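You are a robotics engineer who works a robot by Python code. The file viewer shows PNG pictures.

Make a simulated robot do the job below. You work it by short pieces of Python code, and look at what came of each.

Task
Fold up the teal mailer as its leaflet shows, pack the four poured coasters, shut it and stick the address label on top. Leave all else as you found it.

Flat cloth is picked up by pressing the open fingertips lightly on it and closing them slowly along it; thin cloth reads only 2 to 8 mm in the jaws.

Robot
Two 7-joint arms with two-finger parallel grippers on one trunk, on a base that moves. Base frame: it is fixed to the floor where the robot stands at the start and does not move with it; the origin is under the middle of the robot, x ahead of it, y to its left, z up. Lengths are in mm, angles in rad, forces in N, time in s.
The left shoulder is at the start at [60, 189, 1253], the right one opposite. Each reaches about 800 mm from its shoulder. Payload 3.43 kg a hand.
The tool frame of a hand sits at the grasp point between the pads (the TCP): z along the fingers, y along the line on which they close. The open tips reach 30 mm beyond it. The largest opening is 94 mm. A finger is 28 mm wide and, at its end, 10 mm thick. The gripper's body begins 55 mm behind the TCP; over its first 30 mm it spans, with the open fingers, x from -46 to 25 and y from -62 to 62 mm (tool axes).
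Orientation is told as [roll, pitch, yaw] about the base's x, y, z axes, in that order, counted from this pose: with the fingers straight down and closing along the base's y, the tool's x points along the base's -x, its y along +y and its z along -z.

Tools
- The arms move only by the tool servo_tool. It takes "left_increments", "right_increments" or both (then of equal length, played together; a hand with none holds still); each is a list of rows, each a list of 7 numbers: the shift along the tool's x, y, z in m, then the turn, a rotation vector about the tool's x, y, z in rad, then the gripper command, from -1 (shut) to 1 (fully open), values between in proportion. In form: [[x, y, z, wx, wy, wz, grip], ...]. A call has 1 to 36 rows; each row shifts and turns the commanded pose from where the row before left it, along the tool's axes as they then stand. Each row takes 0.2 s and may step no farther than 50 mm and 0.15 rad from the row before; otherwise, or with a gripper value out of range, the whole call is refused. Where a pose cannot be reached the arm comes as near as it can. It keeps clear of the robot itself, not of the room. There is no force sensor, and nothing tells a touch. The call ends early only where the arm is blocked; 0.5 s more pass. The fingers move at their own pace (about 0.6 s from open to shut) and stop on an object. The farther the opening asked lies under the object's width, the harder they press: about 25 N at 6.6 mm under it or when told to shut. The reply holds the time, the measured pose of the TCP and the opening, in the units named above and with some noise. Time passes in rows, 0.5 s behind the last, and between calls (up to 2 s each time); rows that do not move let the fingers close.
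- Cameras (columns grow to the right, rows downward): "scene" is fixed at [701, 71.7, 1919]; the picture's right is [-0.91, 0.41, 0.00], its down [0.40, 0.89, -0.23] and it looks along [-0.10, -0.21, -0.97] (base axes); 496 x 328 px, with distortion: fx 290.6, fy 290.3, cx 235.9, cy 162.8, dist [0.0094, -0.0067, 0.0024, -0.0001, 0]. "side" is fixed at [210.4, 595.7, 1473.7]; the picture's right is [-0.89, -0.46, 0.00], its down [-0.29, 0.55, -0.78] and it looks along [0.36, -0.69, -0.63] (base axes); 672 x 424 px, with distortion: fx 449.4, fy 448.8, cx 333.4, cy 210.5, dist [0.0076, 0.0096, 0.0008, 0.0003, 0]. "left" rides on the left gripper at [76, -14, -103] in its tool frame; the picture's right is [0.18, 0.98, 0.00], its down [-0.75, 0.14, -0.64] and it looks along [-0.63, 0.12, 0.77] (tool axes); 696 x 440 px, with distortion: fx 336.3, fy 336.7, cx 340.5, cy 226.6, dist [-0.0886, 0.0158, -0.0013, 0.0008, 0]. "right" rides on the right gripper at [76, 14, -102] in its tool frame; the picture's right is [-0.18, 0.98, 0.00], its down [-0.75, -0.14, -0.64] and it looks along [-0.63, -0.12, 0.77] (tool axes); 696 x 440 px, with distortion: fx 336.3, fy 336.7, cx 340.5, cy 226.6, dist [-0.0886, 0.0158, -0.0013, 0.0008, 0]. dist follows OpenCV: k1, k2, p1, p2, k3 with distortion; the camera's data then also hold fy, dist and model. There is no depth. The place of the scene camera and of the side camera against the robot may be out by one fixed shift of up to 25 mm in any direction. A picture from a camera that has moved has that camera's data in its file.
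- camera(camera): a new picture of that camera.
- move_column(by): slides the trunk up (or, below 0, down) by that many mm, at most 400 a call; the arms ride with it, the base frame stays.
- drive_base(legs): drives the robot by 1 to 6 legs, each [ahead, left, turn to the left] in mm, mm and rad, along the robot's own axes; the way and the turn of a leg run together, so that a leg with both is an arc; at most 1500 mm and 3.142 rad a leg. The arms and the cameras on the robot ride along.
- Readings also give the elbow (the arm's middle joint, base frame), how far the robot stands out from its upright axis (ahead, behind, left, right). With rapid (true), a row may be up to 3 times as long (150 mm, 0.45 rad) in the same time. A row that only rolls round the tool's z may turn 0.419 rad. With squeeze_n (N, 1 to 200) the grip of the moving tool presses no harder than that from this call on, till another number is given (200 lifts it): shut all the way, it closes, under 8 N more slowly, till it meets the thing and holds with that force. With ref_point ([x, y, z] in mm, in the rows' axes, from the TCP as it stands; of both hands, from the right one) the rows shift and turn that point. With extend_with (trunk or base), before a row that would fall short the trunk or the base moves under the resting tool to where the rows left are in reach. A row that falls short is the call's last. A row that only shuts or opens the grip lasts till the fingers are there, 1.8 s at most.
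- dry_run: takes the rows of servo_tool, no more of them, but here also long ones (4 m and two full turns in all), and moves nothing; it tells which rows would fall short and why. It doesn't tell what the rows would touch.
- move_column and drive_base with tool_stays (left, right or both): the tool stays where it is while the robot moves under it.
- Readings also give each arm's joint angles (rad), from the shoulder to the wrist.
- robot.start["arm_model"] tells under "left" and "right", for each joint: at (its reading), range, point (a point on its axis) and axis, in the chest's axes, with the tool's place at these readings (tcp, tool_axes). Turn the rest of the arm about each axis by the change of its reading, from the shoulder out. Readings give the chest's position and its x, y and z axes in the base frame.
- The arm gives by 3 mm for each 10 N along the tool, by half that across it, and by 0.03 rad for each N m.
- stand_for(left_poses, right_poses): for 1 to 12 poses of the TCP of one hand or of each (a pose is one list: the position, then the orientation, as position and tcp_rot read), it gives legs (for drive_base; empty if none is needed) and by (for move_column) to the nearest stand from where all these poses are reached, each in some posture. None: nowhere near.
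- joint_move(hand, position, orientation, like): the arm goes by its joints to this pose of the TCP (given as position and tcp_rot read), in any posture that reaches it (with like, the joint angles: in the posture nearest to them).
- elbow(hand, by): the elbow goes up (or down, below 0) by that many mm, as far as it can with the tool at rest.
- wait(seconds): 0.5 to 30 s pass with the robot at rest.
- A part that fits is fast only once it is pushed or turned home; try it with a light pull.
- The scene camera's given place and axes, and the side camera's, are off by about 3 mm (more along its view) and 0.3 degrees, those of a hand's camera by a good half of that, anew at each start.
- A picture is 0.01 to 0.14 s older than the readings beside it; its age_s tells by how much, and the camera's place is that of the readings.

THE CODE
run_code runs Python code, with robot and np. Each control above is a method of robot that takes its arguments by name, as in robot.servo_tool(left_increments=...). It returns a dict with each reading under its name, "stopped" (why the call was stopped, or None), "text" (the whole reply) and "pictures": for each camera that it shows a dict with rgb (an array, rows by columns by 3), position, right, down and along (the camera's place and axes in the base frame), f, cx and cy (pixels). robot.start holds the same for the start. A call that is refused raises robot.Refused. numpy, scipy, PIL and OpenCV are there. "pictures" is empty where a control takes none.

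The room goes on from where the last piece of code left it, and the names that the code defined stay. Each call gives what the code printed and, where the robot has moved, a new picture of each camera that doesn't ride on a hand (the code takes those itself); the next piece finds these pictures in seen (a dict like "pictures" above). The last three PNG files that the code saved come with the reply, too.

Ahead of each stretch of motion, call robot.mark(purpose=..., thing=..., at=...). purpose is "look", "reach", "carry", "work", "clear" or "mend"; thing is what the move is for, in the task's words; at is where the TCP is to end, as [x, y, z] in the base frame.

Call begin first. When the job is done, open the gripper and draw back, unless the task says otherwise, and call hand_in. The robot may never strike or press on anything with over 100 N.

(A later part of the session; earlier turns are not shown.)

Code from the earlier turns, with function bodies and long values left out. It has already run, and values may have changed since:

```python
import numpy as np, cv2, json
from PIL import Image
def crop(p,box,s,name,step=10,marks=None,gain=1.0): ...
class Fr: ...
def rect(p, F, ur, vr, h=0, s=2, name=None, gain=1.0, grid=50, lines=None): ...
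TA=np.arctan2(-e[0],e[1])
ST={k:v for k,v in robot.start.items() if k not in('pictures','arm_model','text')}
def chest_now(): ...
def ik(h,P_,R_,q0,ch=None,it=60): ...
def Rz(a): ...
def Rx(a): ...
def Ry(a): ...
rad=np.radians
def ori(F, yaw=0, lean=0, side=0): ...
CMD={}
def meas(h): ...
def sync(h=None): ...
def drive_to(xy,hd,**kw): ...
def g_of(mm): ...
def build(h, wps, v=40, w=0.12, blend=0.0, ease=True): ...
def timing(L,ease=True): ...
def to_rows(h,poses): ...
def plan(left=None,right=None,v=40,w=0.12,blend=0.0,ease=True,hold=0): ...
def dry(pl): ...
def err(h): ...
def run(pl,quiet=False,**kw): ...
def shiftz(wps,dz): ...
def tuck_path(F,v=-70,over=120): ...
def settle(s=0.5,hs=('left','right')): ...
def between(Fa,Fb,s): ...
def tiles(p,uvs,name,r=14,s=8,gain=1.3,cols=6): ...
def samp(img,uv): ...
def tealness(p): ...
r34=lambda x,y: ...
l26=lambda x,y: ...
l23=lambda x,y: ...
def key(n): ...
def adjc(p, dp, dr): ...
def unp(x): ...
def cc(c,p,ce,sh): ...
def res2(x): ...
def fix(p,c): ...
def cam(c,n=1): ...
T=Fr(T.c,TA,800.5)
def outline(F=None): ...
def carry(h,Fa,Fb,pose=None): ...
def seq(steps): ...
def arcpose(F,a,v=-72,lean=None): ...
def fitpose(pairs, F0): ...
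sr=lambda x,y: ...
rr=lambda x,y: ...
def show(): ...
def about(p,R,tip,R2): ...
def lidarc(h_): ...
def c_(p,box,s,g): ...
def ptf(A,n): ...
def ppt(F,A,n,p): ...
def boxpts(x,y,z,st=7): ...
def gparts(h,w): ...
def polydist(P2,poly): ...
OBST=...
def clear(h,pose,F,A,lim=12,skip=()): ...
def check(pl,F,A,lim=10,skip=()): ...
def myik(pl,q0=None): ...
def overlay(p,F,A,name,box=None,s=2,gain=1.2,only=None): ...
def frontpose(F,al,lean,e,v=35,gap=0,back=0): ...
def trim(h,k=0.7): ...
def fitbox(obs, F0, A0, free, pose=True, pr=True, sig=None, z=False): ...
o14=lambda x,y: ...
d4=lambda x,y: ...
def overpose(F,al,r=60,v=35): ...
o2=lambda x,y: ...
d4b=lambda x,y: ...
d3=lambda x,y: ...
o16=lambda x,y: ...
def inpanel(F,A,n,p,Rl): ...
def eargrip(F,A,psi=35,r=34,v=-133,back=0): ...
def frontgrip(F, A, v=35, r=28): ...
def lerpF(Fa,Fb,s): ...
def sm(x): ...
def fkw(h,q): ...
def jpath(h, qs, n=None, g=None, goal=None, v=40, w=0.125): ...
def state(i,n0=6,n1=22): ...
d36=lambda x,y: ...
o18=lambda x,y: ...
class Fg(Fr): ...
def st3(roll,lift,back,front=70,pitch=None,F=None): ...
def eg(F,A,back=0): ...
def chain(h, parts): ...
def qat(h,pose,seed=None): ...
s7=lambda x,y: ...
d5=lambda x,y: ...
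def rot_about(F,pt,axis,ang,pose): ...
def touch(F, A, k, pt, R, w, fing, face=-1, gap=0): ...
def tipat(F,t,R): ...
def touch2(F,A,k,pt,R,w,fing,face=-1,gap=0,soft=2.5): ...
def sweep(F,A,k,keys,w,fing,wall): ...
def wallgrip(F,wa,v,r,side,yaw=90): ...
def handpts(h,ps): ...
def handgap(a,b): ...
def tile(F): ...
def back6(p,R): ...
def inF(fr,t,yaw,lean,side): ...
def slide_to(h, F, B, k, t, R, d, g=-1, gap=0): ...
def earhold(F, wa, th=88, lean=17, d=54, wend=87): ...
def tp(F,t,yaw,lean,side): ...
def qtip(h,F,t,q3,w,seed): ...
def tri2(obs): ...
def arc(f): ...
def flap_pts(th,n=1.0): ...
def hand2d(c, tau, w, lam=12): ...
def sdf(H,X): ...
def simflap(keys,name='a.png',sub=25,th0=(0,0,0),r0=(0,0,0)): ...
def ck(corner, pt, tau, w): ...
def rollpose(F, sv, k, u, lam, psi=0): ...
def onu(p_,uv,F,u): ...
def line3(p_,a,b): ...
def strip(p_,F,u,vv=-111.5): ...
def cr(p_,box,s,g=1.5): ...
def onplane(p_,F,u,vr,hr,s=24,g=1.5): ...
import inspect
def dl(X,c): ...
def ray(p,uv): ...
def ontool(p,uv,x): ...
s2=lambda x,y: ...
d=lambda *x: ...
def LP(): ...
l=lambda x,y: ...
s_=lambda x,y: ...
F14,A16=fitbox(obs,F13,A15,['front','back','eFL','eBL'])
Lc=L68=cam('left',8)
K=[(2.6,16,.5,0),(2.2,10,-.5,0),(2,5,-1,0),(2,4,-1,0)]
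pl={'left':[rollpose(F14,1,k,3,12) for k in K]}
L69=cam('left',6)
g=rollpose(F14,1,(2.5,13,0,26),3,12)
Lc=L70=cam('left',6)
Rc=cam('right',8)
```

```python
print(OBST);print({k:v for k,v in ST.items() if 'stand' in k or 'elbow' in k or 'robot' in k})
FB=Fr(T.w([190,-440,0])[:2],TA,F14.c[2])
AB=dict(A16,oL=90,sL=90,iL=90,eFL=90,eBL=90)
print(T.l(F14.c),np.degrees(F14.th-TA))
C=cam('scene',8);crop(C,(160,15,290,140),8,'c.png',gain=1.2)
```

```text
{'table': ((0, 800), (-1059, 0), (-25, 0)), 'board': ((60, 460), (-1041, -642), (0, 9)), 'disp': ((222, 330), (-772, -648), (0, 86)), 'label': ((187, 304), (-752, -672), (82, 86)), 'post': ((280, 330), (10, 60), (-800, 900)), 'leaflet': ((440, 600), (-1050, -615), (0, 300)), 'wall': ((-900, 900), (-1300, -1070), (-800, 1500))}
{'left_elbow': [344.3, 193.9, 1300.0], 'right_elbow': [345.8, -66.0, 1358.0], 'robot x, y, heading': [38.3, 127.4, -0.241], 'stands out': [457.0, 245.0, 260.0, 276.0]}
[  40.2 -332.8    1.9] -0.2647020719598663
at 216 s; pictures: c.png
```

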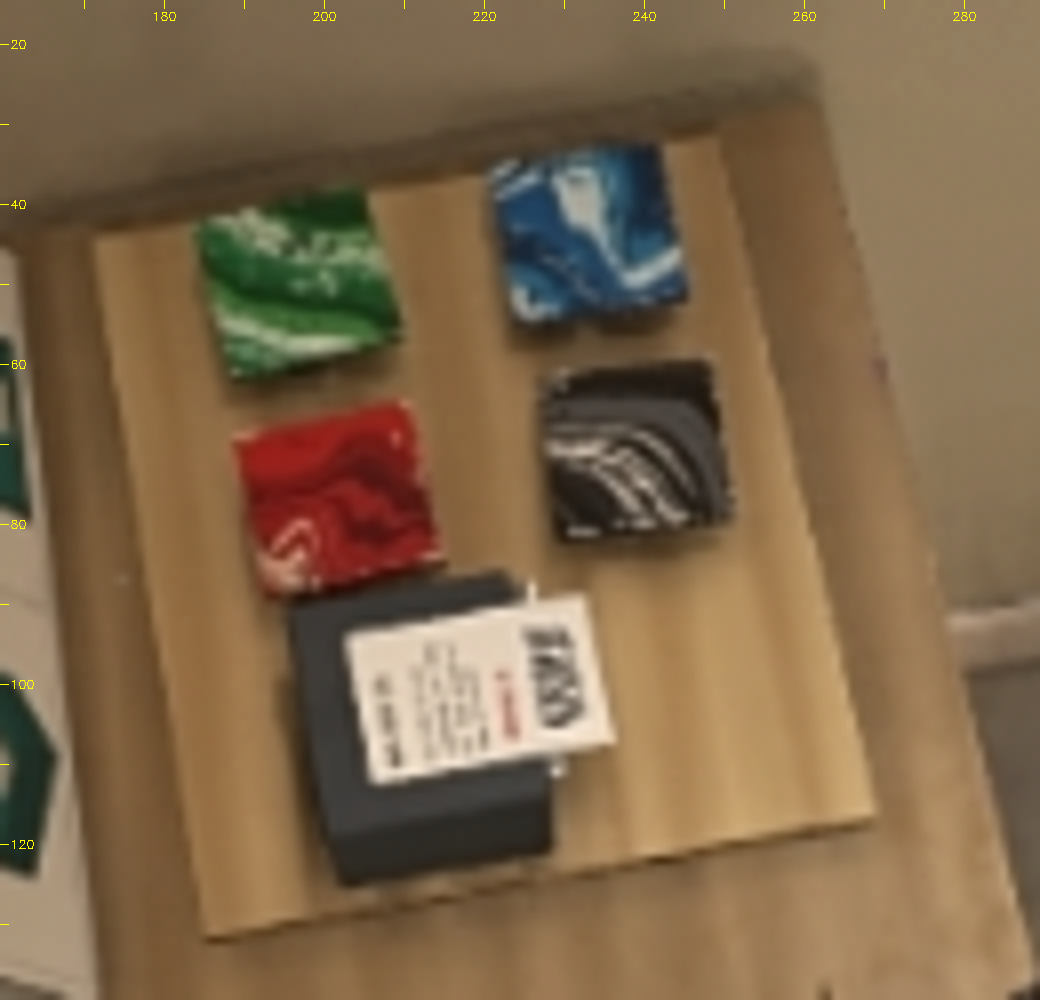

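```python
c0,Rc0=chest_now();x,y,t=ST['robot x, y, heading'];b0=T.l(np.array([x,y,800.]));print(b0,T.l(c0))
def chest_at(d,b,dz=0): return c0+T.R@np.array([d-b0[0],b-b0[1],dz]),Rc0
CO={'black':(144,-841,-4.5),'blue':(145,-969,-2),'red':(297,-842,0),'green':(296,-970,3)}
def flapR(F,sv,a,phi,tilt=15,r=100,d=47,back=87):
    # pinch on a dust flap folded by a, lid at elevation phi
    er=np.array([-np.cos(rad(phi)),0,np.sin(rad(phi))]);en=np.array([-np.sin(rad(phi)),0,-np.cos(rad(phi))]);ev=np.array([0,sv,0.])
    ed=ev*np.cos(rad(a))+en*np.sin(rad(a));H=np.array([76.3+72.7*np.cos(rad(back)),sv*106.8,72.7*np.sin(rad(back))-.9])
    z=-er*np.cos(rad(tilt))-ed*np.sin(rad(tilt));x_=ed*np.cos(rad(tilt))-er*np.sin(rad(tilt));R=F.R@np.stack([x_,np.cross(z,x_),z],1)
    return tipat(F,H+er*r+ed*d,R),R
for dz in (0,100):
  ch=chest_at(-230,-560,dz);print('dz',dz)
  for k,(d,b,a) in CO.items():
    q,e,an=ik('right',*tp(T,[d,b,45],a,0,0),[0,.8,.6,1.2,0,.4,0],ch,200);print(k,q.round(2).tolist(),round(e,1))
  q,e,an=ik('right',*tp(FB,[8,0,0],0,0,0),[-.7,.8,.6,1.2,0,.4,0],ch,200);print('box',q.round(2).tolist(),round(e,1))
  for h,sv in (('left',1),('right',-1)):
    q=np.array([0,.2,.6,1.6,-sv*1.5,-.3,0.])
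    for a,phi in ((0,96),(45,96),(93,90),(93,65),(93,40)):
        q,e,an=ik(h,*flapR(FB,sv,a,phi),q,ch,300);print(h,a,phi,q.round(2).tolist(),round(e,1))
```

```text
[-383.2 -330.1   -0.5] [-383.6 -341.2  461.3]
dz 0
black [0.25, 0.71, 0.86, 1.46, -0.05, 0.11, -0.13] 0.0
blue [0.58, 0.82, 0.75, 1.31, -0.02, 0.26, -0.54] 0.0
red [0.17, 1.11, 0.49, 0.96, -0.01, 0.57, -0.17] 0.0
green [0.42, 1.27, 0.37, 0.78, -0.01, 0.72, -0.47] 0.0
box [-0.72, 1.32, 0.42, 0.79, -0.01, 0.61, 0.72] 0.0
left 0 96 [0.33, 1.18, -0.21, 1.48, -2.83, -0.89, 1.04] 1.6
left 45 96 [0.31, 0.96, -0.13, 1.87, -2.67, -0.47, 1.64] 0.0
left 93 90 [0.13, 0.51, 0.52, 1.85, -1.7, -0.03, 1.63] 0.0
left 93 65 [0.21, -0.09, 1.63, 1.49, -0.22, -0.6, 0.08] 0.0
left 93 40 [0.34, 0.62, 1.62, 1.28, -0.29, -1.5, -0.07] 0.0
right 0 96 [-0.22, 0.69, 0.87, 0.73, 0.34, 0.93, -1.56] 0.0
right 45 96 [-0.33, 0.4, 1.03, 1.02, 0.27, 0.57, -0.66] 0.0
right 93 90 [-0.58, 0.32, 1.1, 1.09, -0.38, 0.44, 0.96] 0.0
right 93 65 [-0.82, 0.09, 1.62, 1.05, -1.8, 0.52, 2.57] 0.0
right 93 40 [-1.01, 0.5, 1.63, 0.83, -2.0, 0.93, 2.97] 18.2
dz 100
black [0.25, 1.08, 0.83, 1.18, -0.1, 0.05, -0.08] 0.0
blue [0.58, 1.19, 0.67, 1.06, -0.02, 0.21, -0.53] 0.0
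red [0.17, 1.5, 0.38, 0.68, -0.01, 0.58, -0.17] 0.0
green [0.42, 1.76, 0.14, 0.43, -0.01, 0.8, -0.47] 0.0
box [-0.71, 1.88, 0.13, 0.39, -0.01, 0.74, 0.72] 0.0
left 0 96 [0.32, 1.35, -0.03, 1.22, -2.83, -0.81, 1.03] 0.0
left 45 96 [0.31, 1.1, 0.12, 1.61, -2.5, -0.35, 1.45] 0.0
left 93 90 [0.13, 0.51, 1.14, 1.24, -1.33, -0.03, 1.26] 0.0
left 93 65 [0.21, 0.45, 1.62, 1.13, -0.18, -0.76, 0.03] 0.0
left 93 40 [0.33, 1.13, 1.59, 0.73, -0.29, -1.43, -0.04] 0.0
right 0 96 [-0.22, 0.97, 0.96, 0.4, 0.35, 0.89, -1.58] 0.0
right 45 96 [-0.33, 0.65, 1.21, 0.66, 0.3, 0.5, -0.7] 0.0
right 93 90 [-0.58, 0.57, 1.31, 0.7, -0.44, 0.38, 1.03] 0.0
right 93 65 [-0.82, 0.56, 1.6, 0.72, -2.0, 0.56, 2.8] 0.0
right 93 40 [-0.99, 1.13, 1.63, 0.17, -2.03, 0.93, 2.97] 16.2
at 216 s; pictures: none, as the robot has not moved
```

```python
for (bd,bb),(rd,rb,dz) in (((135,-475),(-230,-560,60)),((135,-475),(-230,-490,60)),((110,-480),(-230,-560,100))):
  Fx=Fr(T.w([bd,bb,0])[:2],TA,F14.c[2]);ch=chest_at(rd,rb,dz);print('box',bd,bb,'base',rd,rb,dz)
  for h,sv in (('left',1),('right',-1)):
    q=np.array([0.1,1.0,.3,1.7,0,-1.0,0.]);out=[]
    for a,phi in ((93,40),(93,55),(93,70),(93,85),(70,90),(45,93),(22,95),(0,96)):
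        q,e,an=ik(h,*flapR(Fx,sv,a,phi,tilt=20),q,ch,300);out.append(f'  {h} {a} {phi} {q.round(2).tolist()} {e:.0f}')
    print('\n'.join(out[::-1]))
```

```text
box 135 -475 base -230 -560 60
  left 0 96 [0.33, 1.23, -0.2, 1.71, -2.65, -0.68, 0.83] 0
  left 22 95 [0.35, 1.11, -0.13, 1.94, -2.29, -0.44, 0.81] 0
  left 45 93 [0.32, 0.9, 0.16, 2.03, -1.38, -0.31, 0.29] 0
  left 70 90 [0.22, 0.68, 0.55, 2.01, -0.47, -0.43, -0.1] 0
  left 93 85 [0.03, 0.65, 0.67, 2.05, 0.0, -0.67, 0.03] 0
  left 93 70 [0.04, 0.77, 0.92, 1.98, -0.01, -1.23, 0.03] 0
  left 93 55 [0.06, 1.02, 1.11, 1.73, -0.04, -1.68, 0.02] 0
  left 93 40 [0.1, 1.37, 1.15, 1.37, -0.08, -1.98, -0.01] 0
  right 0 96 [-0.12, 1.2, -0.21, 1.81, -2.39, -0.53, 1.02] 0
  right 22 95 [-0.17, 1.08, -0.11, 2.0, -1.81, -0.31, 0.83] 0
  right 45 93 [-0.28, 0.84, 0.25, 1.99, -0.73, -0.27, 0.23] 0
  right 70 90 [-0.47, 0.78, 0.38, 2.01, 0.12, -0.37, -0.01] 0
  right 93 85 [-0.67, 0.83, 0.36, 2.01, 0.65, -0.48, 0.08] 0
  right 93 70 [-0.87, 0.93, 0.53, 1.99, 0.69, -0.91, 0.31] 0
  right 93 55 [-1.08, 1.15, 0.61, 1.83, 0.9, -1.21, 0.46] 0
  right 93 40 [-1.26, 1.44, 0.6, 1.58, 1.15, -1.39, 0.49] 0
box 135 -475 base -230 -490 60
  left 0 96 [0.17, 1.21, -0.23, 1.81, -2.52, -0.6, 0.86] 0
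  left 22 95 [0.17, 1.1, -0.16, 2.03, -2.04, -0.37, 0.73] 0
  left 45 93 [0.11, 0.92, 0.12, 2.11, -1.0, -0.32, 0.12] 0
  left 70 90 [-0.05, 0.82, 0.31, 2.17, -0.22, -0.5, -0.09] 0
  left 93 85 [-0.26, 0.83, 0.38, 2.2, 0.19, -0.7, 0.15] 0
  left 93 70 [-0.38, 0.97, 0.6, 2.16, 0.27, -1.26, 0.27] 0
  left 93 55 [-0.58, 1.22, 0.76, 1.94, 0.48, -1.63, 0.45] 0
  left 93 40 [-0.83, 1.51, 0.79, 1.63, 0.81, -1.77, 0.62] 0
  right 0 96 [0.04, 1.2, -0.22, 1.83, -2.47, -0.56, 0.93] 0
  right 22 95 [0.02, 1.08, -0.14, 2.03, -1.93, -0.34, 0.75] 0
  right 45 93 [-0.06, 0.87, 0.18, 2.07, -0.85, -0.3, 0.13] 0
  right 70 90 [-0.24, 0.79, 0.35, 2.12, -0.07, -0.46, -0.04] 0
  right 93 85 [-0.46, 0.81, 0.39, 2.13, 0.37, -0.61, 0.16] 0
  right 93 70 [-0.63, 0.94, 0.58, 2.1, 0.46, -1.11, 0.34] 0
  right 93 55 [-0.86, 1.17, 0.71, 1.91, 0.69, -1.43, 0.52] 0
  right 93 40 [-1.09, 1.47, 0.72, 1.62, 1.0, -1.57, 0.62] 0
box 110 -480 base -230 -560 100
  left 0 96 [0.34, 1.28, -0.15, 1.74, -2.55, -0.57, 0.71] 0
  left 22 95 [0.36, 1.15, -0.03, 1.92, -2.03, -0.36, 0.51] 0
  left 45 93 [0.33, 0.89, 0.41, 1.9, -1.07, -0.34, -0.05] 0
  left 70 90 [0.22, 0.74, 0.69, 1.92, -0.37, -0.54, -0.21] 0
  left 93 85 [0.01, 0.74, 0.8, 1.95, 0.01, -0.79, 0.04] 0
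  left 93 70 [0.01, 0.9, 1.04, 1.83, 0.01, -1.32, 0.04] 0
  left 93 55 [0.01, 1.19, 1.17, 1.54, 0.01, -1.72, 0.05] 0
  left 93 40 [0.01, 1.56, 1.15, 1.18, 0.01, -1.98, 0.06] 0
  right 0 96 [-0.12, 1.24, -0.14, 1.83, -2.2, -0.44, 0.8] 0
  right 22 95 [-0.16, 1.08, 0.07, 1.94, -1.4, -0.31, 0.39] 0
  right 45 93 [-0.28, 0.89, 0.39, 1.93, -0.5, -0.37, -0.01] 0
  right 70 90 [-0.49, 0.87, 0.46, 1.97, 0.11, -0.51, 0.03] 0
  right 93 85 [-0.72, 0.92, 0.45, 1.95, 0.56, -0.58, 0.23] 0
  right 93 70 [-0.93, 1.05, 0.59, 1.9, 0.7, -0.97, 0.41] 0
  right 93 55 [-1.18, 1.28, 0.63, 1.71, 0.96, -1.2, 0.52] 0
  right 93 40 [-1.38, 1.59, 0.58, 1.44, 1.26, -1.34, 0.51] 0
at 216 s; pictures: none, as the robot has not moved
```

```python
FB=Fr(T.w([130,-478,0])[:2],TA,F14.c[2])
pL,RL=CMD['left'];up=lambda z,dv=0,du=0:(pL+F14.R@np.array([du,dv,z]),RL,g_of(28))
ls=[up(12,1.5),up(42,2),up(72,2),up(95,5,-3),up(108,10,-8)]
p0,R0=CMD['right'];ss=timing(5.5)
rs=[(p0,R0,-1)]*3+[(*carry('right',F14,lerpF(F14,FB,s),(p0,R0)),-1) for s in ss]
pe,Re=rs[-1][:2];rs+=[(pe,Re,-1),(pe,Re,g_of(30)),(pe+[0,0,18],Re,g_of(34)),(pe+FB.R@[-8,-3,45],Re,g_of(50)),(pe+FB.R@[-15,-8,58],Re,g_of(70))]
ls+=[ls[-1]]*(len(rs)-len(ls));pl={'left':ls,'right':rs};dry(pl);myik(pl)
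Fs=[F14]*3+[lerpF(F14,FB,s) for s in ss]+[FB]*5
check({'left':ls},Fs,AB,lim=6);check({'right':rs[-4:]},FB,AB,lim=6)
robot.mark(purpose='carry',thing='teal mailer (slide it onto the table, near the coasters)',at=pe.tolist())
run(pl)
S=S71=cam('side',6);C=cam('scene',6);overlay(S,FB,AB,'s.png',(220,60,460,330),4);overlay(C,FB,AB,'c.png',(200,100,330,230),6)
Image.fromarray(np.asarray(cam('right',3)['rgb']).astype(np.uint8)).save('r.png')
```

```text
15 rows; dry: every row is in reach
left min [-0.2, 0.33, 1.04, 1.0, -0.69, 0.05, 0.8] max [-0.18, 0.56, 1.33, 1.52, -0.63, 0.06, 0.89] end [-0.18, 0.33, 1.04, 1.52, -0.63, 0.05, 0.8] maxstep 0.16 bad []
right min [-0.27, 0.99, -0.24, 1.74, -0.08, -0.2, -0.55] max [0.16, 1.33, 0.29, 1.94, 0.48, 0.08, -0.05] end [0.16, 1.15, -0.24, 1.94, 0.1, 0.08, -0.27] maxstep 0.56 bad []
left err [ 2.1 -1.   1.6] [4.4 1.4 1.9] open 28.1 q [-0.18, 0.33, 1.04, 1.52, -0.57, 0.06, 0.75]
right err [-1.8  0.2  1.5] [ 3.  -5.4  0.8] open 70.5 q [0.16, 0.95, 0.14, 1.75, 0.12, 0.09, -0.3]
at 220 s; pictures: scene, side, s.png, c.png, r.png
```

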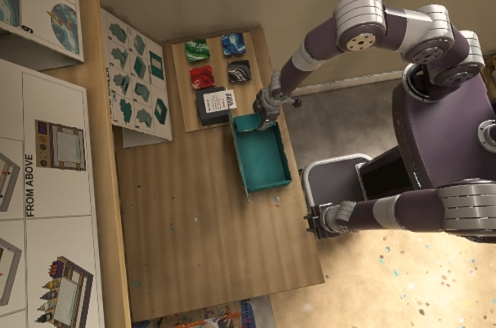

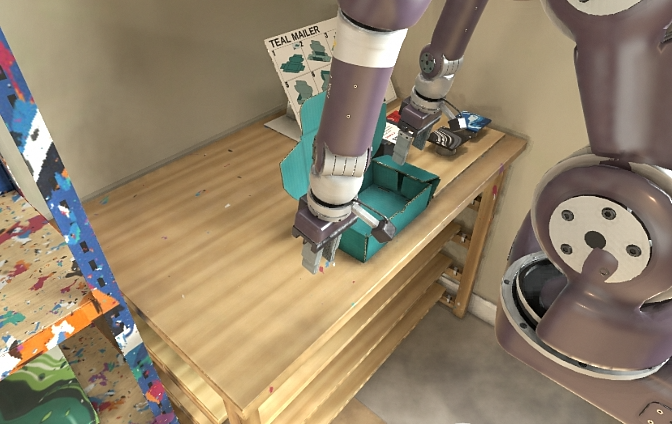

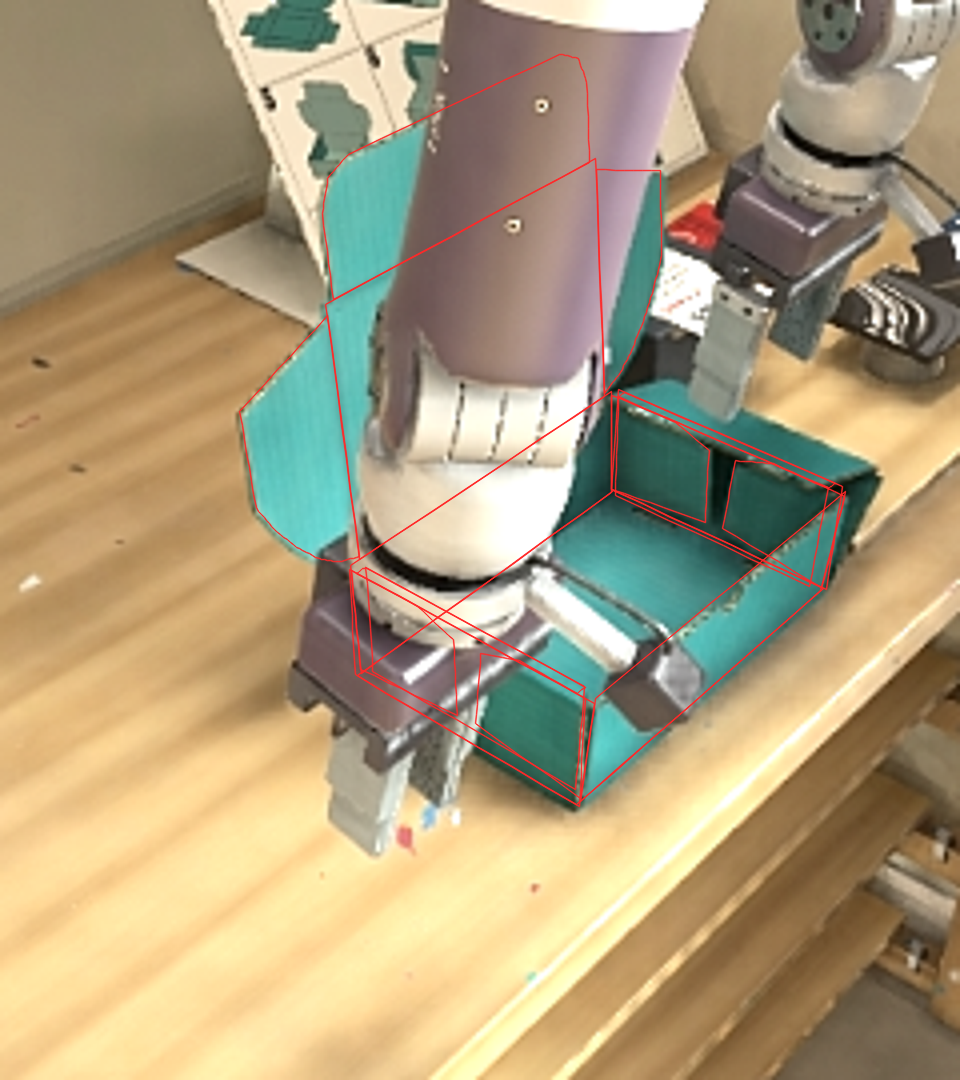

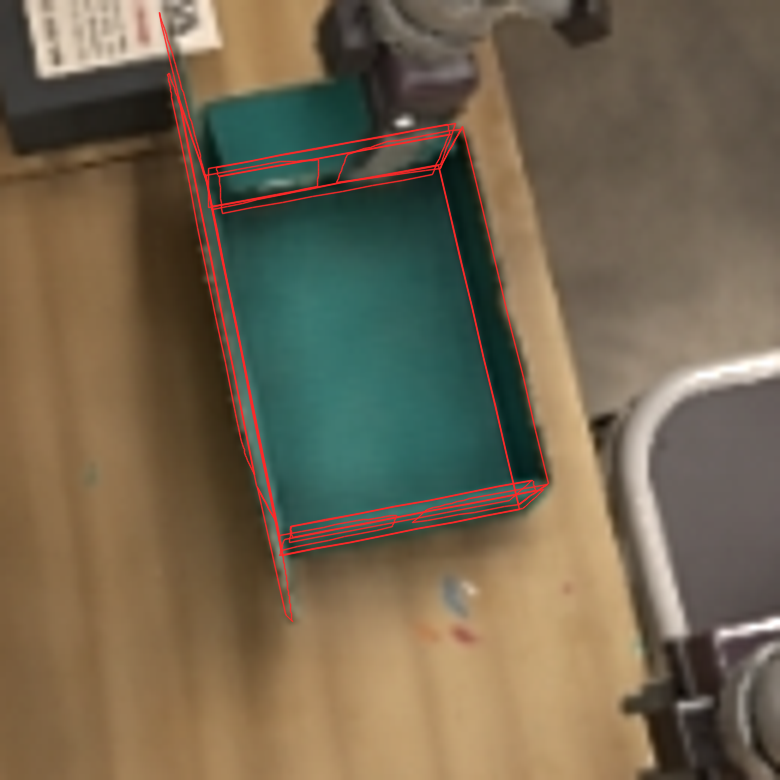

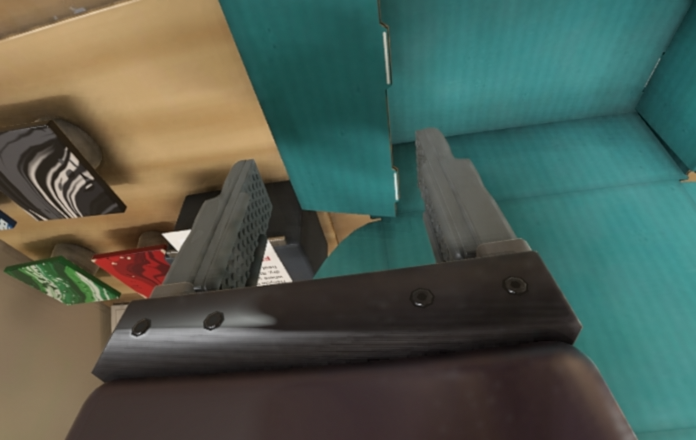

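```python
R71=cam('right',6);S71=cam('side',10);C71=cam('scene',8)
crop(S71,(360,145,450,215),14,'s.png',gain=1.4)
Image.fromarray(np.clip(np.asarray(R71['rgb'],float)*1.4,0,255).astype(np.uint8)).resize((1392,880),Image.BICUBIC).save('r.png')
L71=cam('left',4);Image.fromarray(np.clip(np.asarray(L71['rgb'],float)*1.3,0,255).astype(np.uint8)).resize((1044,660),Image.BICUBIC).save('l.png')
```

```text
at 220 s; pictures: s.png, r.png, l.png
```

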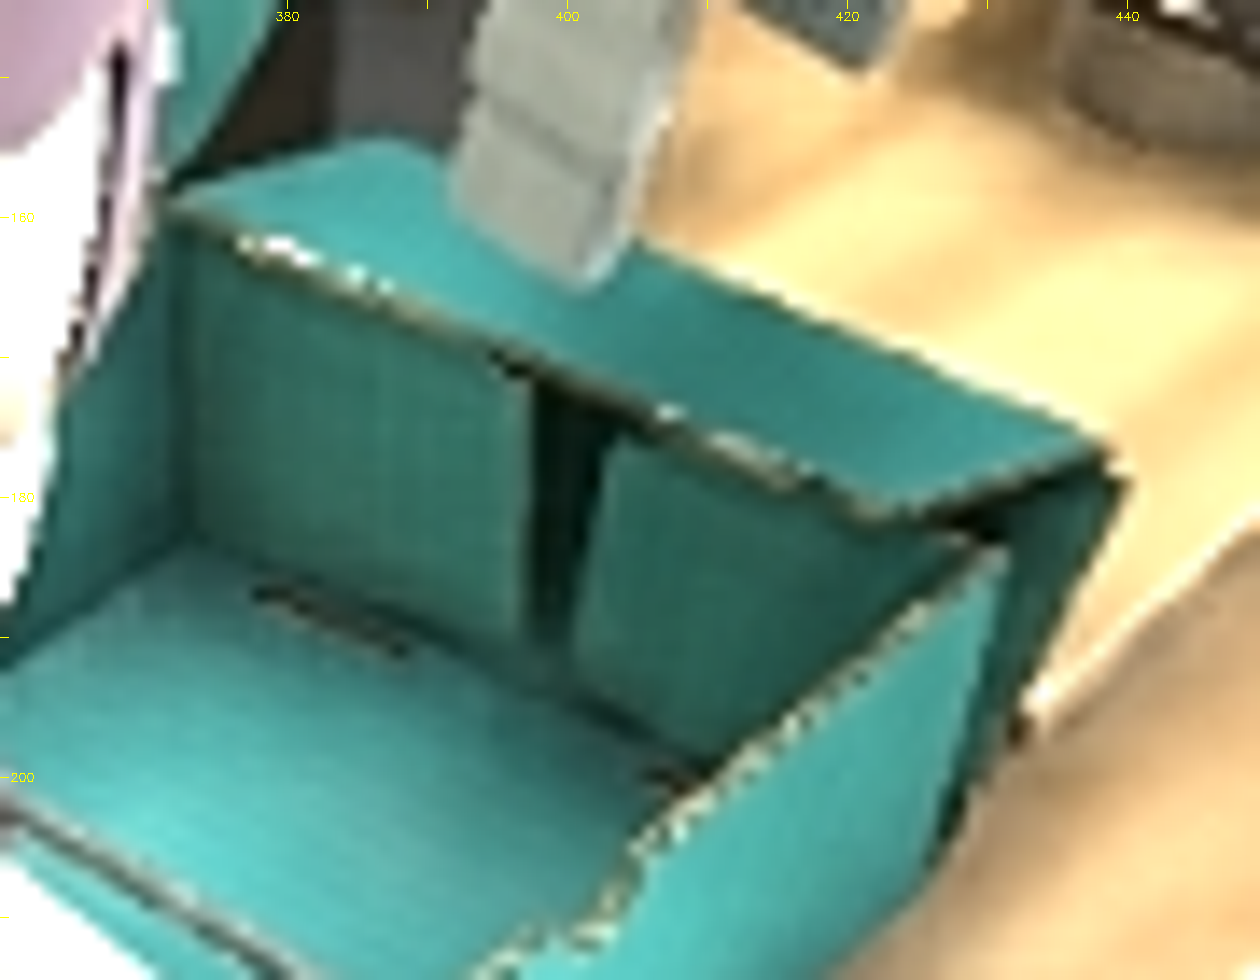

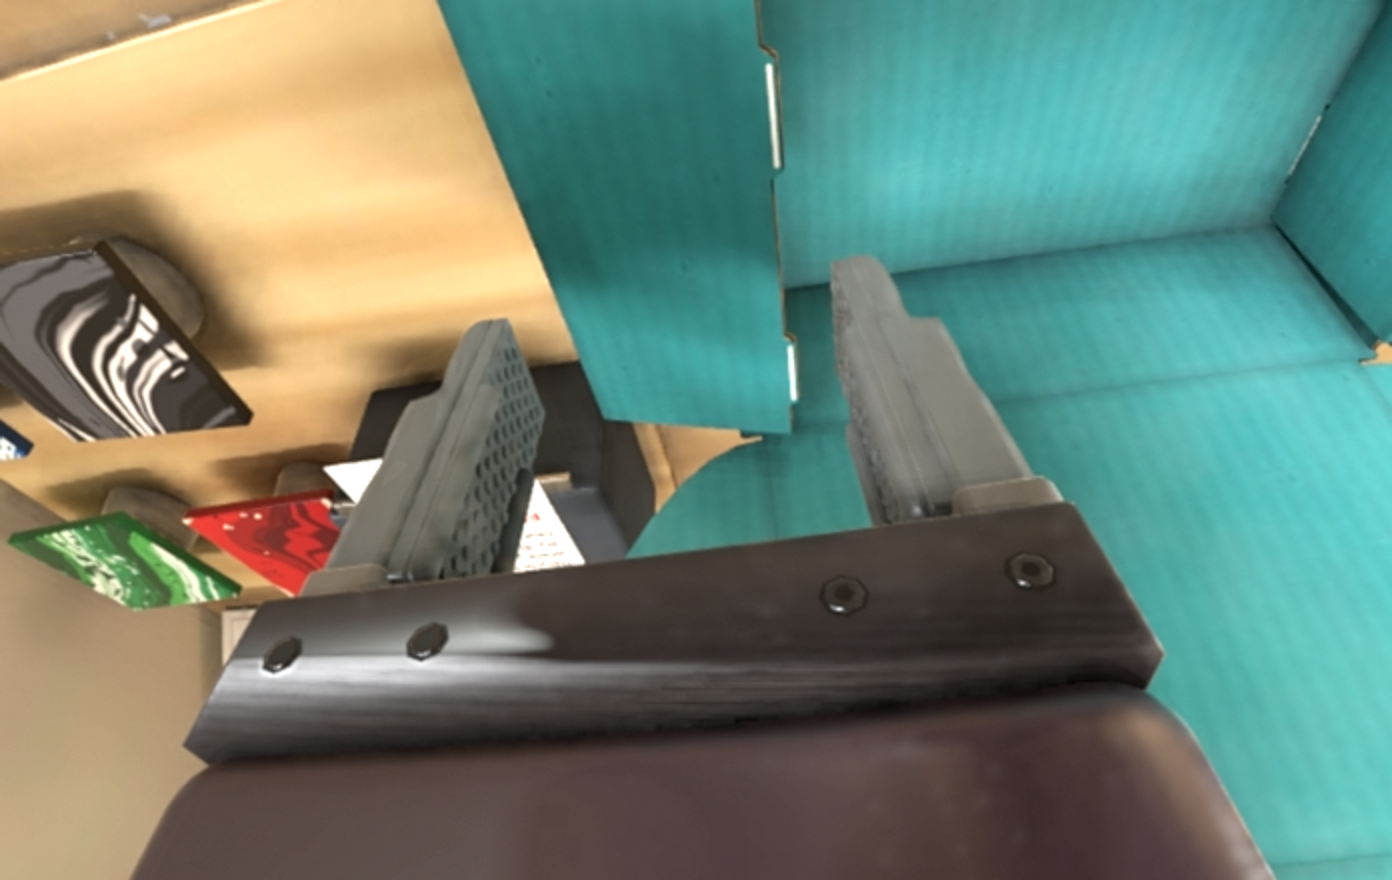

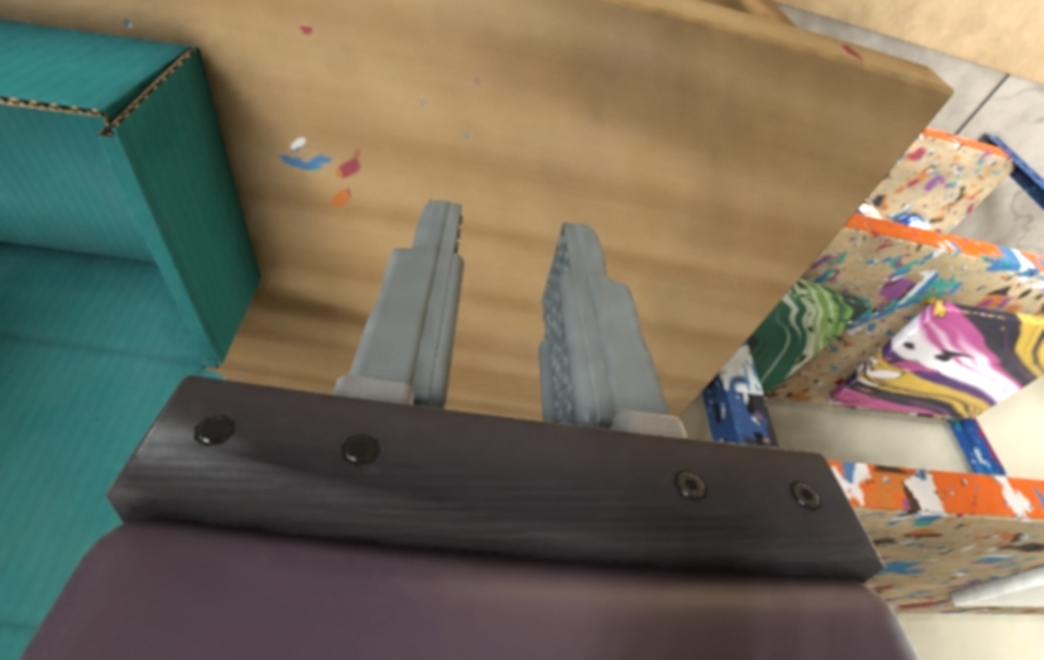

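```python
s_=lambda x,y:np.array([360+x/14-.5,145+y/14-.5]);r_=lambda x,y:np.array([x/2-.5,y/2-.5]);l=lambda x,y:np.array([x/1.5-.5,y/1.5-.5])
obs=[(S71,'oR',(-78,-190.3),s_(1128,482)),(S71,'iR',(-70.5,-267.7),s_(872,515)),(S71,'iR',(70.5,-267.7),s_(170,205)),(S71,'iR',(-72.5,-196),s_(1100,452)),(S71,'front',(-149.7,-114),s_(1000,553)),(S71,'floor',(76.3,-114),s_(190,540)),
(S71,'eBR',(82.8,-184.5),s_(528,640)),(S71,'eFR',(-133.3,-185),s_(615,440)),(S71,'eFR',(-82.8,-184.5),s_(570,680)),(S71,'floor',(24.5,-111.7),s_(410,652)),(S71,'floor',(57,-111.7),s_(252,592)),
(R71,'iR',(72.5,-196),r_(606,417)),(R71,'iR',(70.5,-267.7),r_(792,432)),(R71,'iR',(-53,-269.3),r_(769,65)),(R71,'iR',(-28,-269.3),r_(778,168)),(R71,'iR',(28,-269.3),r_(790,345)),(R71,'floor',(76.3,110),r_(1275,222)),
(L71,'oL',(-78,117),l(198,48)),(L71,'oL',(78,117),l(259,277)),(L71,'oL',(-78,190.3),l(112,126)),(L71,'oL',(78,190.3),l(220,366)),(L71,'front',(-149.7,114),l(104,114))]
F20,A20=fitbox(obs,FB,dict(AB,oR=45,sR=55,iR=62,eFR=87,eBR=87),['oR','sR','iR','eFR','eBR','front','back','oL'])
for k,pt in(('oR',(0,-190.3)),('iR',(0,-196)),('iR',(0,-267.7)),('eFR',(-143.9,-161)),('eBR',(143.9,-161))): print(k,F20.l(ppt(F20,A20,k,[*pt,-.9])))
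print(A20)
overlay(S71,F20,A20,'s.png',(360,145,450,215),12)
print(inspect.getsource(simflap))
```

```text
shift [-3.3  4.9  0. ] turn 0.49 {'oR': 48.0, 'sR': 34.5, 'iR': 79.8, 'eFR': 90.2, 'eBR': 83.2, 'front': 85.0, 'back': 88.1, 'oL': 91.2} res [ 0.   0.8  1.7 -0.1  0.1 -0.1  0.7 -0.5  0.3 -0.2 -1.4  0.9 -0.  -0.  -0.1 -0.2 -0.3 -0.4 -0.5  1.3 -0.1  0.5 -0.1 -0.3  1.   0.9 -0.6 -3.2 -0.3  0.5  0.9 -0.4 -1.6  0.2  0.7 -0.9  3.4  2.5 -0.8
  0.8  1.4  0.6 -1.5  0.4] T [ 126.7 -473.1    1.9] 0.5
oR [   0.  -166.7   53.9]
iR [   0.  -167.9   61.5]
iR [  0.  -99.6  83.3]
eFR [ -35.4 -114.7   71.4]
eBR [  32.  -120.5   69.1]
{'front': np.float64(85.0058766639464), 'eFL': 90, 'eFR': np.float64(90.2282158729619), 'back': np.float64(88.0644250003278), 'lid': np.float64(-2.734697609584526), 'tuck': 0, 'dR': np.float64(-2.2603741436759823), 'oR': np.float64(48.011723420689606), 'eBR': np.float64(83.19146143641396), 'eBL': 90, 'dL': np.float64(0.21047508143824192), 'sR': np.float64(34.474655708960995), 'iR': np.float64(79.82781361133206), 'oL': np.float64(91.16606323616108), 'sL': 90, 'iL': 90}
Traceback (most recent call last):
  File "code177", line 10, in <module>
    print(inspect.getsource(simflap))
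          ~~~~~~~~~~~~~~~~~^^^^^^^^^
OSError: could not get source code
at 220 s; pictures: s.png
```

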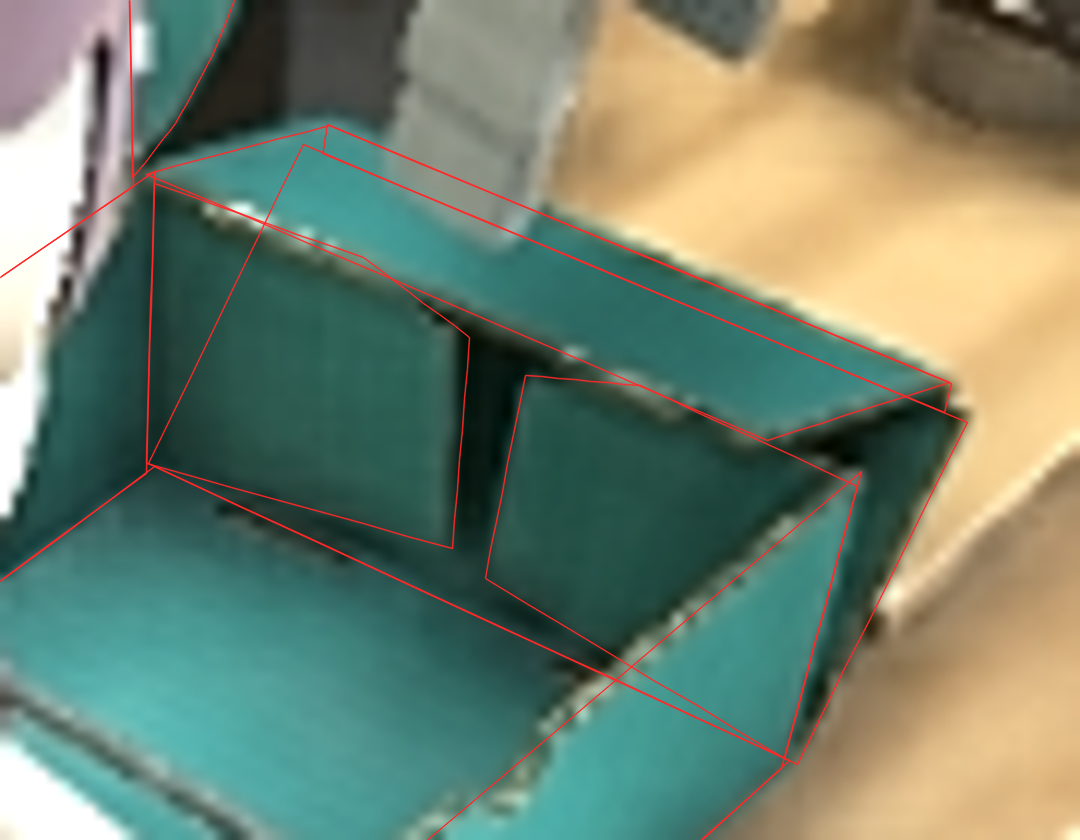

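```python
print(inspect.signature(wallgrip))
gL=tp(F20,[-76.3,50,53],-90,0,0);aL=tp(F20,[-81,52,88],-90,0,0);mL=tp(F20,[-84,150,112],-55,4,0)
def TI(y,h,tau,w,u=3,lam=10,F=None): return rollpose(F or F20,-1,ck('Ti',(y,h),tau,w),u,lam)
preR=TI(-41.5,36,45,77);aR=TI(-60,57,40,77);mR=TI(-62,88,18,77,-3,11)
pl=plan(left=[(*mL,g_of(30)),(*aL,g_of(30)),(*tp(F20,[-80,50,53],-90,0,0),g_of(26),20)],right=[mR,(*aR,30),(*preR,15)],v=40,w=.13,blend=.5)
dry(pl);myik(pl);check(pl,F20,A20,lim=7);print(min(handgap(a,b) for a,b in zip(pl['left'],pl['right'])))
```

```text
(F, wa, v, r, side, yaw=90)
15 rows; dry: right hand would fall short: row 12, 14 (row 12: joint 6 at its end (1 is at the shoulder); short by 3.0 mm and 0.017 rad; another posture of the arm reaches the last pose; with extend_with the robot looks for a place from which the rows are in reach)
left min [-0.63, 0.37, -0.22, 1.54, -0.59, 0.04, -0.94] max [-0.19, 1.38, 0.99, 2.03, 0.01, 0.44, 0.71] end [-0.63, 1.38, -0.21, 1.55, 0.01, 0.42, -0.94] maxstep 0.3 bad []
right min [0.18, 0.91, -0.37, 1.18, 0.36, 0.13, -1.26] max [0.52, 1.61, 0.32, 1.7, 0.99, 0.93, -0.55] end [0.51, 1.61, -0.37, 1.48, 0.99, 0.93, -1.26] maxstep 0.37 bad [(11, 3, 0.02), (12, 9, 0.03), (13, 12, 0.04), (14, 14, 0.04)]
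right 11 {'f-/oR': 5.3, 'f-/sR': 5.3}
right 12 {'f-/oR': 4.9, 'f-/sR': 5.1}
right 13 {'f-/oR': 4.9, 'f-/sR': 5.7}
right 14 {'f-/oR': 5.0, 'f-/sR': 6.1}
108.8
at 220 s; pictures: scene, side
```

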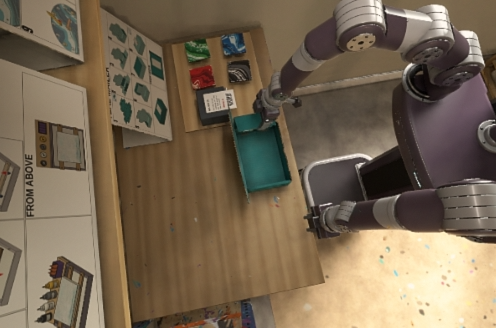

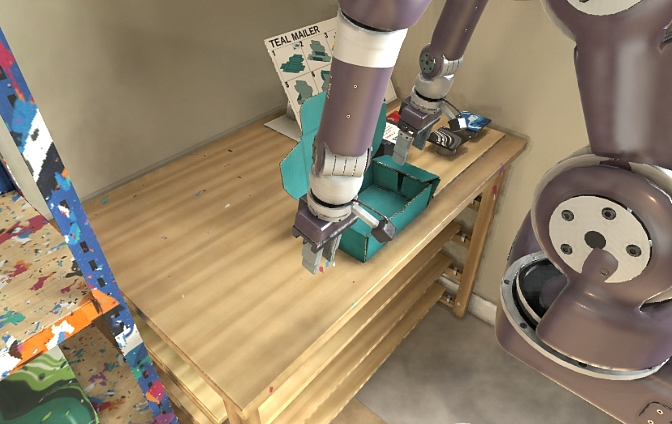

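```python
tgt=T.w([-232,-595,0])
robot.mark(purpose='reach',thing='right side wall of the teal mailer and the coasters (stand nearer)',at=CMD['right'][0].tolist())
r=drive_to(tgt,TA,tool_stays='both');print(r['text'][:900]);show()
x,y,t=ST['robot x, y, heading'];print(T.l(np.array([x,y,800.])),np.degrees(t-TA))
```

```text
t: 221.9
left_position: [466.5, 148.5, 957.3]
left_tcp_rot: [0.004, -0.209, -0.24]
left_opening: 28.1
left_joint angles: [-0.044, 0.218, 1.157, 1.555, -0.653, 0.005, 0.7]
left_elbow: [340.9, 196.4, 1410.0]
right_position: [452.1, -249.8, 944.1]
right_tcp_rot: [-0.009, -0.21, -0.226]
right_opening: 70.5
right_joint angles: [0.066, 0.937, 0.101, 1.911, 0.101, -0.021, -0.183]
right_elbow: [329.0, -201.9, 1407.9]
trunk travel left (down, up): [-833.0, 157.0]
robot x, y, heading: [47.6, 80.1, -0.237]
stands out: [505.0, 252.0, 251.0, 276.0]
chest position: [46.0, 69.6, 1262.3]
chest axes: [[0.9712, -0.2383, -0.0017], [0.2383, 0.9711, 0.0099], [-0.0007, -0.01, 0.9999]]
cut short: leg 1
left pos [466.5 148.5 957.3] err [-1.7 -0.7  2.1] [ 3.9 -0.5  1.9] open 28.1 q [-0.044, 0.218, 1.157, 1.555, -0.653, 0.005, 0.7]
right pos [ 452.1 -249.8  944.1] err [-7.6  2.1 -0.6] [13.4 -3.7  1.9] open 70.5 q [0.066, 0.937, 0.101, 1.911, 0.101, -0.021, -0.183]
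chest [46.0, 69.6, 1262.3] [-0.0007, -0.01, 0.9999] [-833.0, 157.0]
[-363.1 -373.9   -0.5] -0.034003029336079446
at 222 s; pictures: scene, side
```

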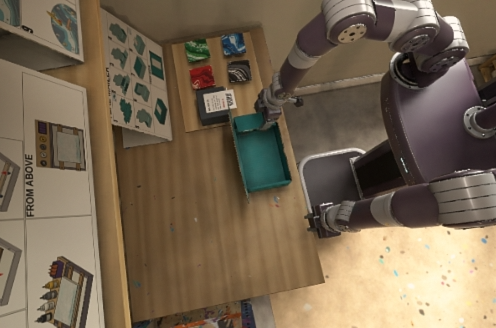

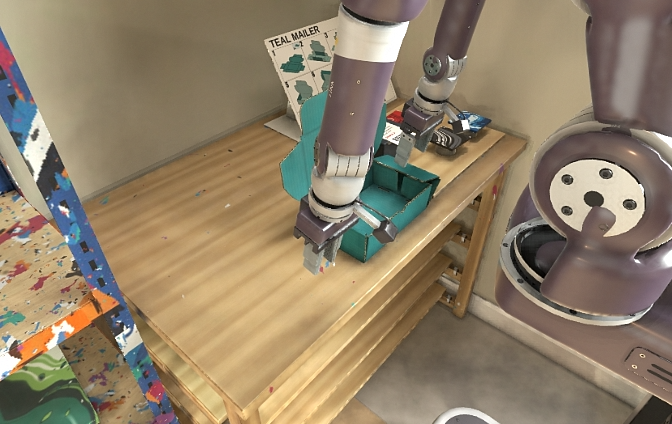

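```python
x,y,t=ST['robot x, y, heading'];b0=T.l(np.array([x,y,800.]));c0,Rc0=chest_now();DB=np.array([-232,-595,0])-np.array([b0[0],b0[1],0]);print(DB)
sync()
tL=T.l(F20.w([-82,55,112]))-DB;tR=np.array([5,-575,125.])
gl=(*tp(T,tL,-90,8,0),g_of(30));gr=(*tp(T,tR,0,14,8),g_of(77))
pl=plan(left=[gl],right=[gr],v=40,w=.2);dry(pl);myik(pl);check(pl,F20,A20,lim=15)
ch=chest_at(-232,-595)
for seed in ([0,.3,.9,1.9,0,-.3,-1.5],[0,.6,.3,2.1,0,.1,-1.5]):
    print('left at pinch',ik('left',*gL,seed,ch,300)[0].round(2))
q=np.array([0,.8,.4,1.9,-.5,-.4,.5])
for P_ in (aR,preR,TI(-1.5,54,45,44),TI(-1.5,48,30,26),TI(-1,48.6,22,15.7),rollpose(F20,-1,(7,16,-10,41),3,12),rollpose(F20,-1,(3,20,1.8,0),3,12)):
    q,e,a=ik('right',P_[0],P_[1],q,ch,300);print(q.round(2),round(e,1))
```

```text
[ 131.1 -221.1    0. ]
9 rows; dry: every row is in reach
left min [-0.05, -0.25, 1.2, 1.55, -1.29, -0.05, -1.4] max [-0.01, 0.18, 1.63, 1.67, -0.15, 0.0, 0.65] end [-0.01, -0.25, 1.63, 1.67, -0.15, -0.05, -1.4] maxstep 1.17 bad []
right min [0.07, 0.81, 0.08, 1.93, -0.38, -0.44, 0.12] max [0.13, 0.93, 0.19, 2.31, -0.2, -0.04, 0.26] end [0.13, 0.81, 0.19, 2.31, -0.38, -0.44, 0.25] maxstep 0.09 bad []
left at pinch [-0.   0.6  1.   1.8 -0.1 -0.2 -1.5]
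left at pinch [-0.   0.9  0.6  2.1 -0.  -0.4 -1.5]
[-0.1  1.   0.4  2.  -1.  -0.8  1. ] 0.0
[-0.1  1.1  0.4  1.9 -1.  -0.9  1.1] 0.0
[-0.2  1.1  0.4  1.9 -0.9 -0.9  1.1] 0.0
[-0.3  1.   0.4  1.9 -0.7 -0.7  1. ] 0.0
[-0.4  1.   0.4  1.9 -0.5 -0.5  1. ] 0.0
[-0.8  1.4 -0.1  1.9  1.5 -0.3 -0.8] 0.0
[-0.7  1.2  0.1  1.9  0.4 -0.3  0.3] 0.0
at 222 s; pictures: scene, side
```

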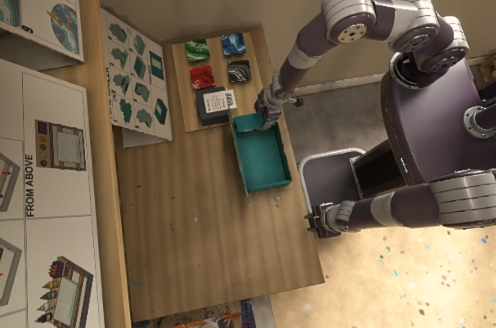

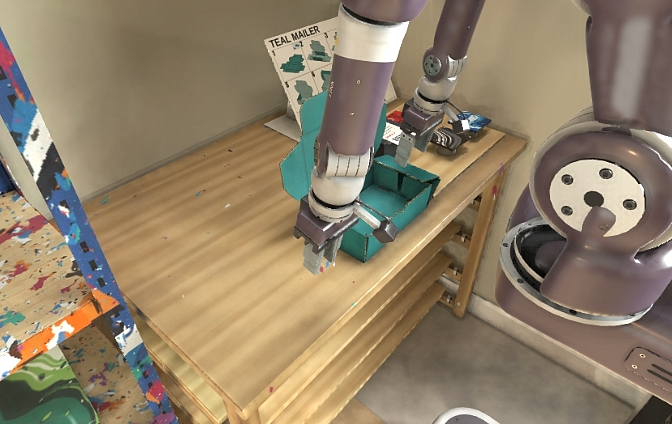

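```python
gl=(*tp(T,tL,-90,14,0),g_of(30))
q0=np.array(ST['left_joint angles']);qe=qat('left',gl,np.array([0,.5,.7,2.2,-.1,-.5,-1.4]));print(qe.round(2))
q1=qtip('left',T,np.array([10,-207,128.]),1.12,(-.55,-.22,.25),q0);print(q1.round(2))
ls=jpath('left',[q0,q1,qe],g=g_of(30),goal=gl,w=.14)
rs=plan(right=[gr],v=40,w=.2)['right']
f,L_=build('right',[gr]);rs=[f(s) for s in timing(len(ls)-1)]
pl={'left':ls,'right':rs};print(len(ls),len(rs));dry(pl);myik(pl);check(pl,F20,A20,lim=15)
print([T.l(p+R[:,2]*29.5).round(0).tolist() for p,R,g in ls])
```

```text
[-0.   0.5  0.8  2.2 -0.  -0.7 -1.5]
[ 0.   0.2  1.1  1.7 -0.6 -0.2  0.2]
rows needed 11.6
13 13
13 rows; dry: every row is in reach
left min [-0.02, -0.27, 1.17, 1.57, -0.88, -0.26, -1.53] max [0.04, 0.2, 1.63, 1.76, -0.02, -0.05, 0.66] end [-0.02, -0.25, 1.63, 1.76, -0.02, -0.25, -1.53] maxstep 0.27 bad []
right min [0.07, 0.82, 0.07, 1.92, -0.38, -0.44, 0.07] max [0.13, 0.94, 0.18, 2.32, -0.15, -0.03, 0.26] end [0.13, 0.82, 0.18, 2.32, -0.38, -0.44, 0.25] maxstep 0.11 bad []
[[27.0, -208.0, 127.0], [15.0, -206.0, 127.0], [8.0, -211.0, 130.0], [-0.0, -215.0, 131.0], [-9.0, -219.0, 132.0], [-18.0, -220.0, 132.0], [-27.0, -220.0, 131.0], [-38.0, -218.0, 129.0], [-48.0, -215.0, 127.0], [-59.0, -210.0, 124.0], [-70.0, -206.0, 120.0], [-81.0, -200.0, 116.0], [-87.0, -198.0, 114.0]]
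at 222 s; pictures: scene, side
```

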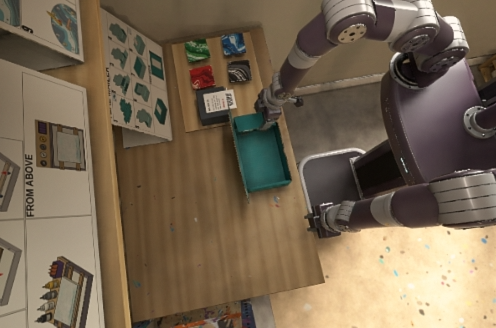

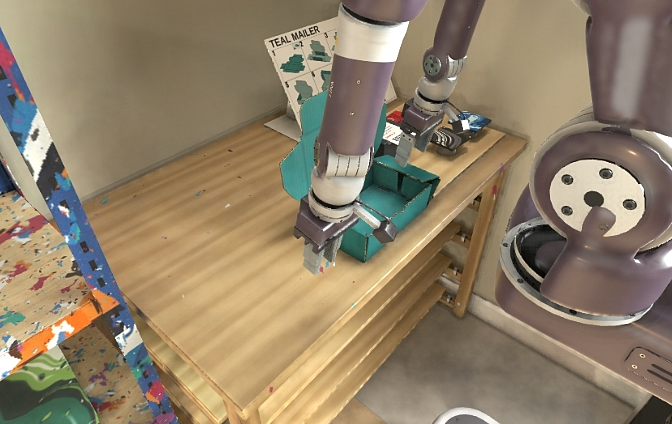

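```python
robot.mark(purpose='reach',thing='teal mailer (front wall and right side wall)',at=(ls[-1][0]+T.R@DB).tolist())
run(pl)
r=drive_to(T.w([-232,-595,0]),TA);print(r['stopped'],r['text'][-200:]);sync();show()
x,y,t=ST['robot x, y, heading'];print(T.l(np.array([x,y,800.])),np.degrees(t-TA))
for h in CMD: print(h,F20.l(CMD[h][0]+CMD[h][1][:,2]*29.5))
Lc=L72=cam('left',4);Rc=R72=cam('right',4)
overlay(Lc,F20,A20,'l.png',None,2);Image.fromarray(np.asarray(Rc['rgb']).astype(np.uint8)).resize((1392,880),Image.BICUBIC).save('r.png')
```

```text
left err [-0.4  1.3 -0.9] [1.5 2.  3.2] open 29.8 q [-0.0, -0.24, 1.64, 1.74, -0.03, -0.24, -1.53]
right err [-1.4 -0.4 -1. ] [-11.6   8.4  -6.2] open 76.3 q [0.12, 0.79, 0.25, 2.28, -0.35, -0.42, 0.24]
None ng: [124.9, -165.1, -0.241]
stands out: [395.0, 265.0, 282.0, 283.0]
chest position: [120.5, -178.4, 1263.1]
chest axes: [[0.9712, -0.2382, -0.0011], [0.2382, 0.9712, 0.0098], [-0.0012, -0.0098, 1.0]]
left pos [426.6 -56.  942.9] err [0. 0. 0.] [0. 0. 0.] open 29.8 q [0.002, -0.243, 1.641, 1.742, -0.035, -0.243, -1.529]
right pos [ 425.  -448.6  954.8] err [0. 0. 0.] [0. 0. 0.] open 76.3 q [0.115, 0.787, 0.248, 2.281, -0.347, -0.426, 0.236]
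chest [120.5, -178.4, 1263.1] [-0.0012, -0.0098, 1.0] [-834.0, 156.0]
[-230.5 -594.2   -0.5] -0.26318614738840895
left [-81.9  56.4 111.9]
right [   5.2 -322.9  124. ]
at 229 s; pictures: scene, side, l.png, r.png
```

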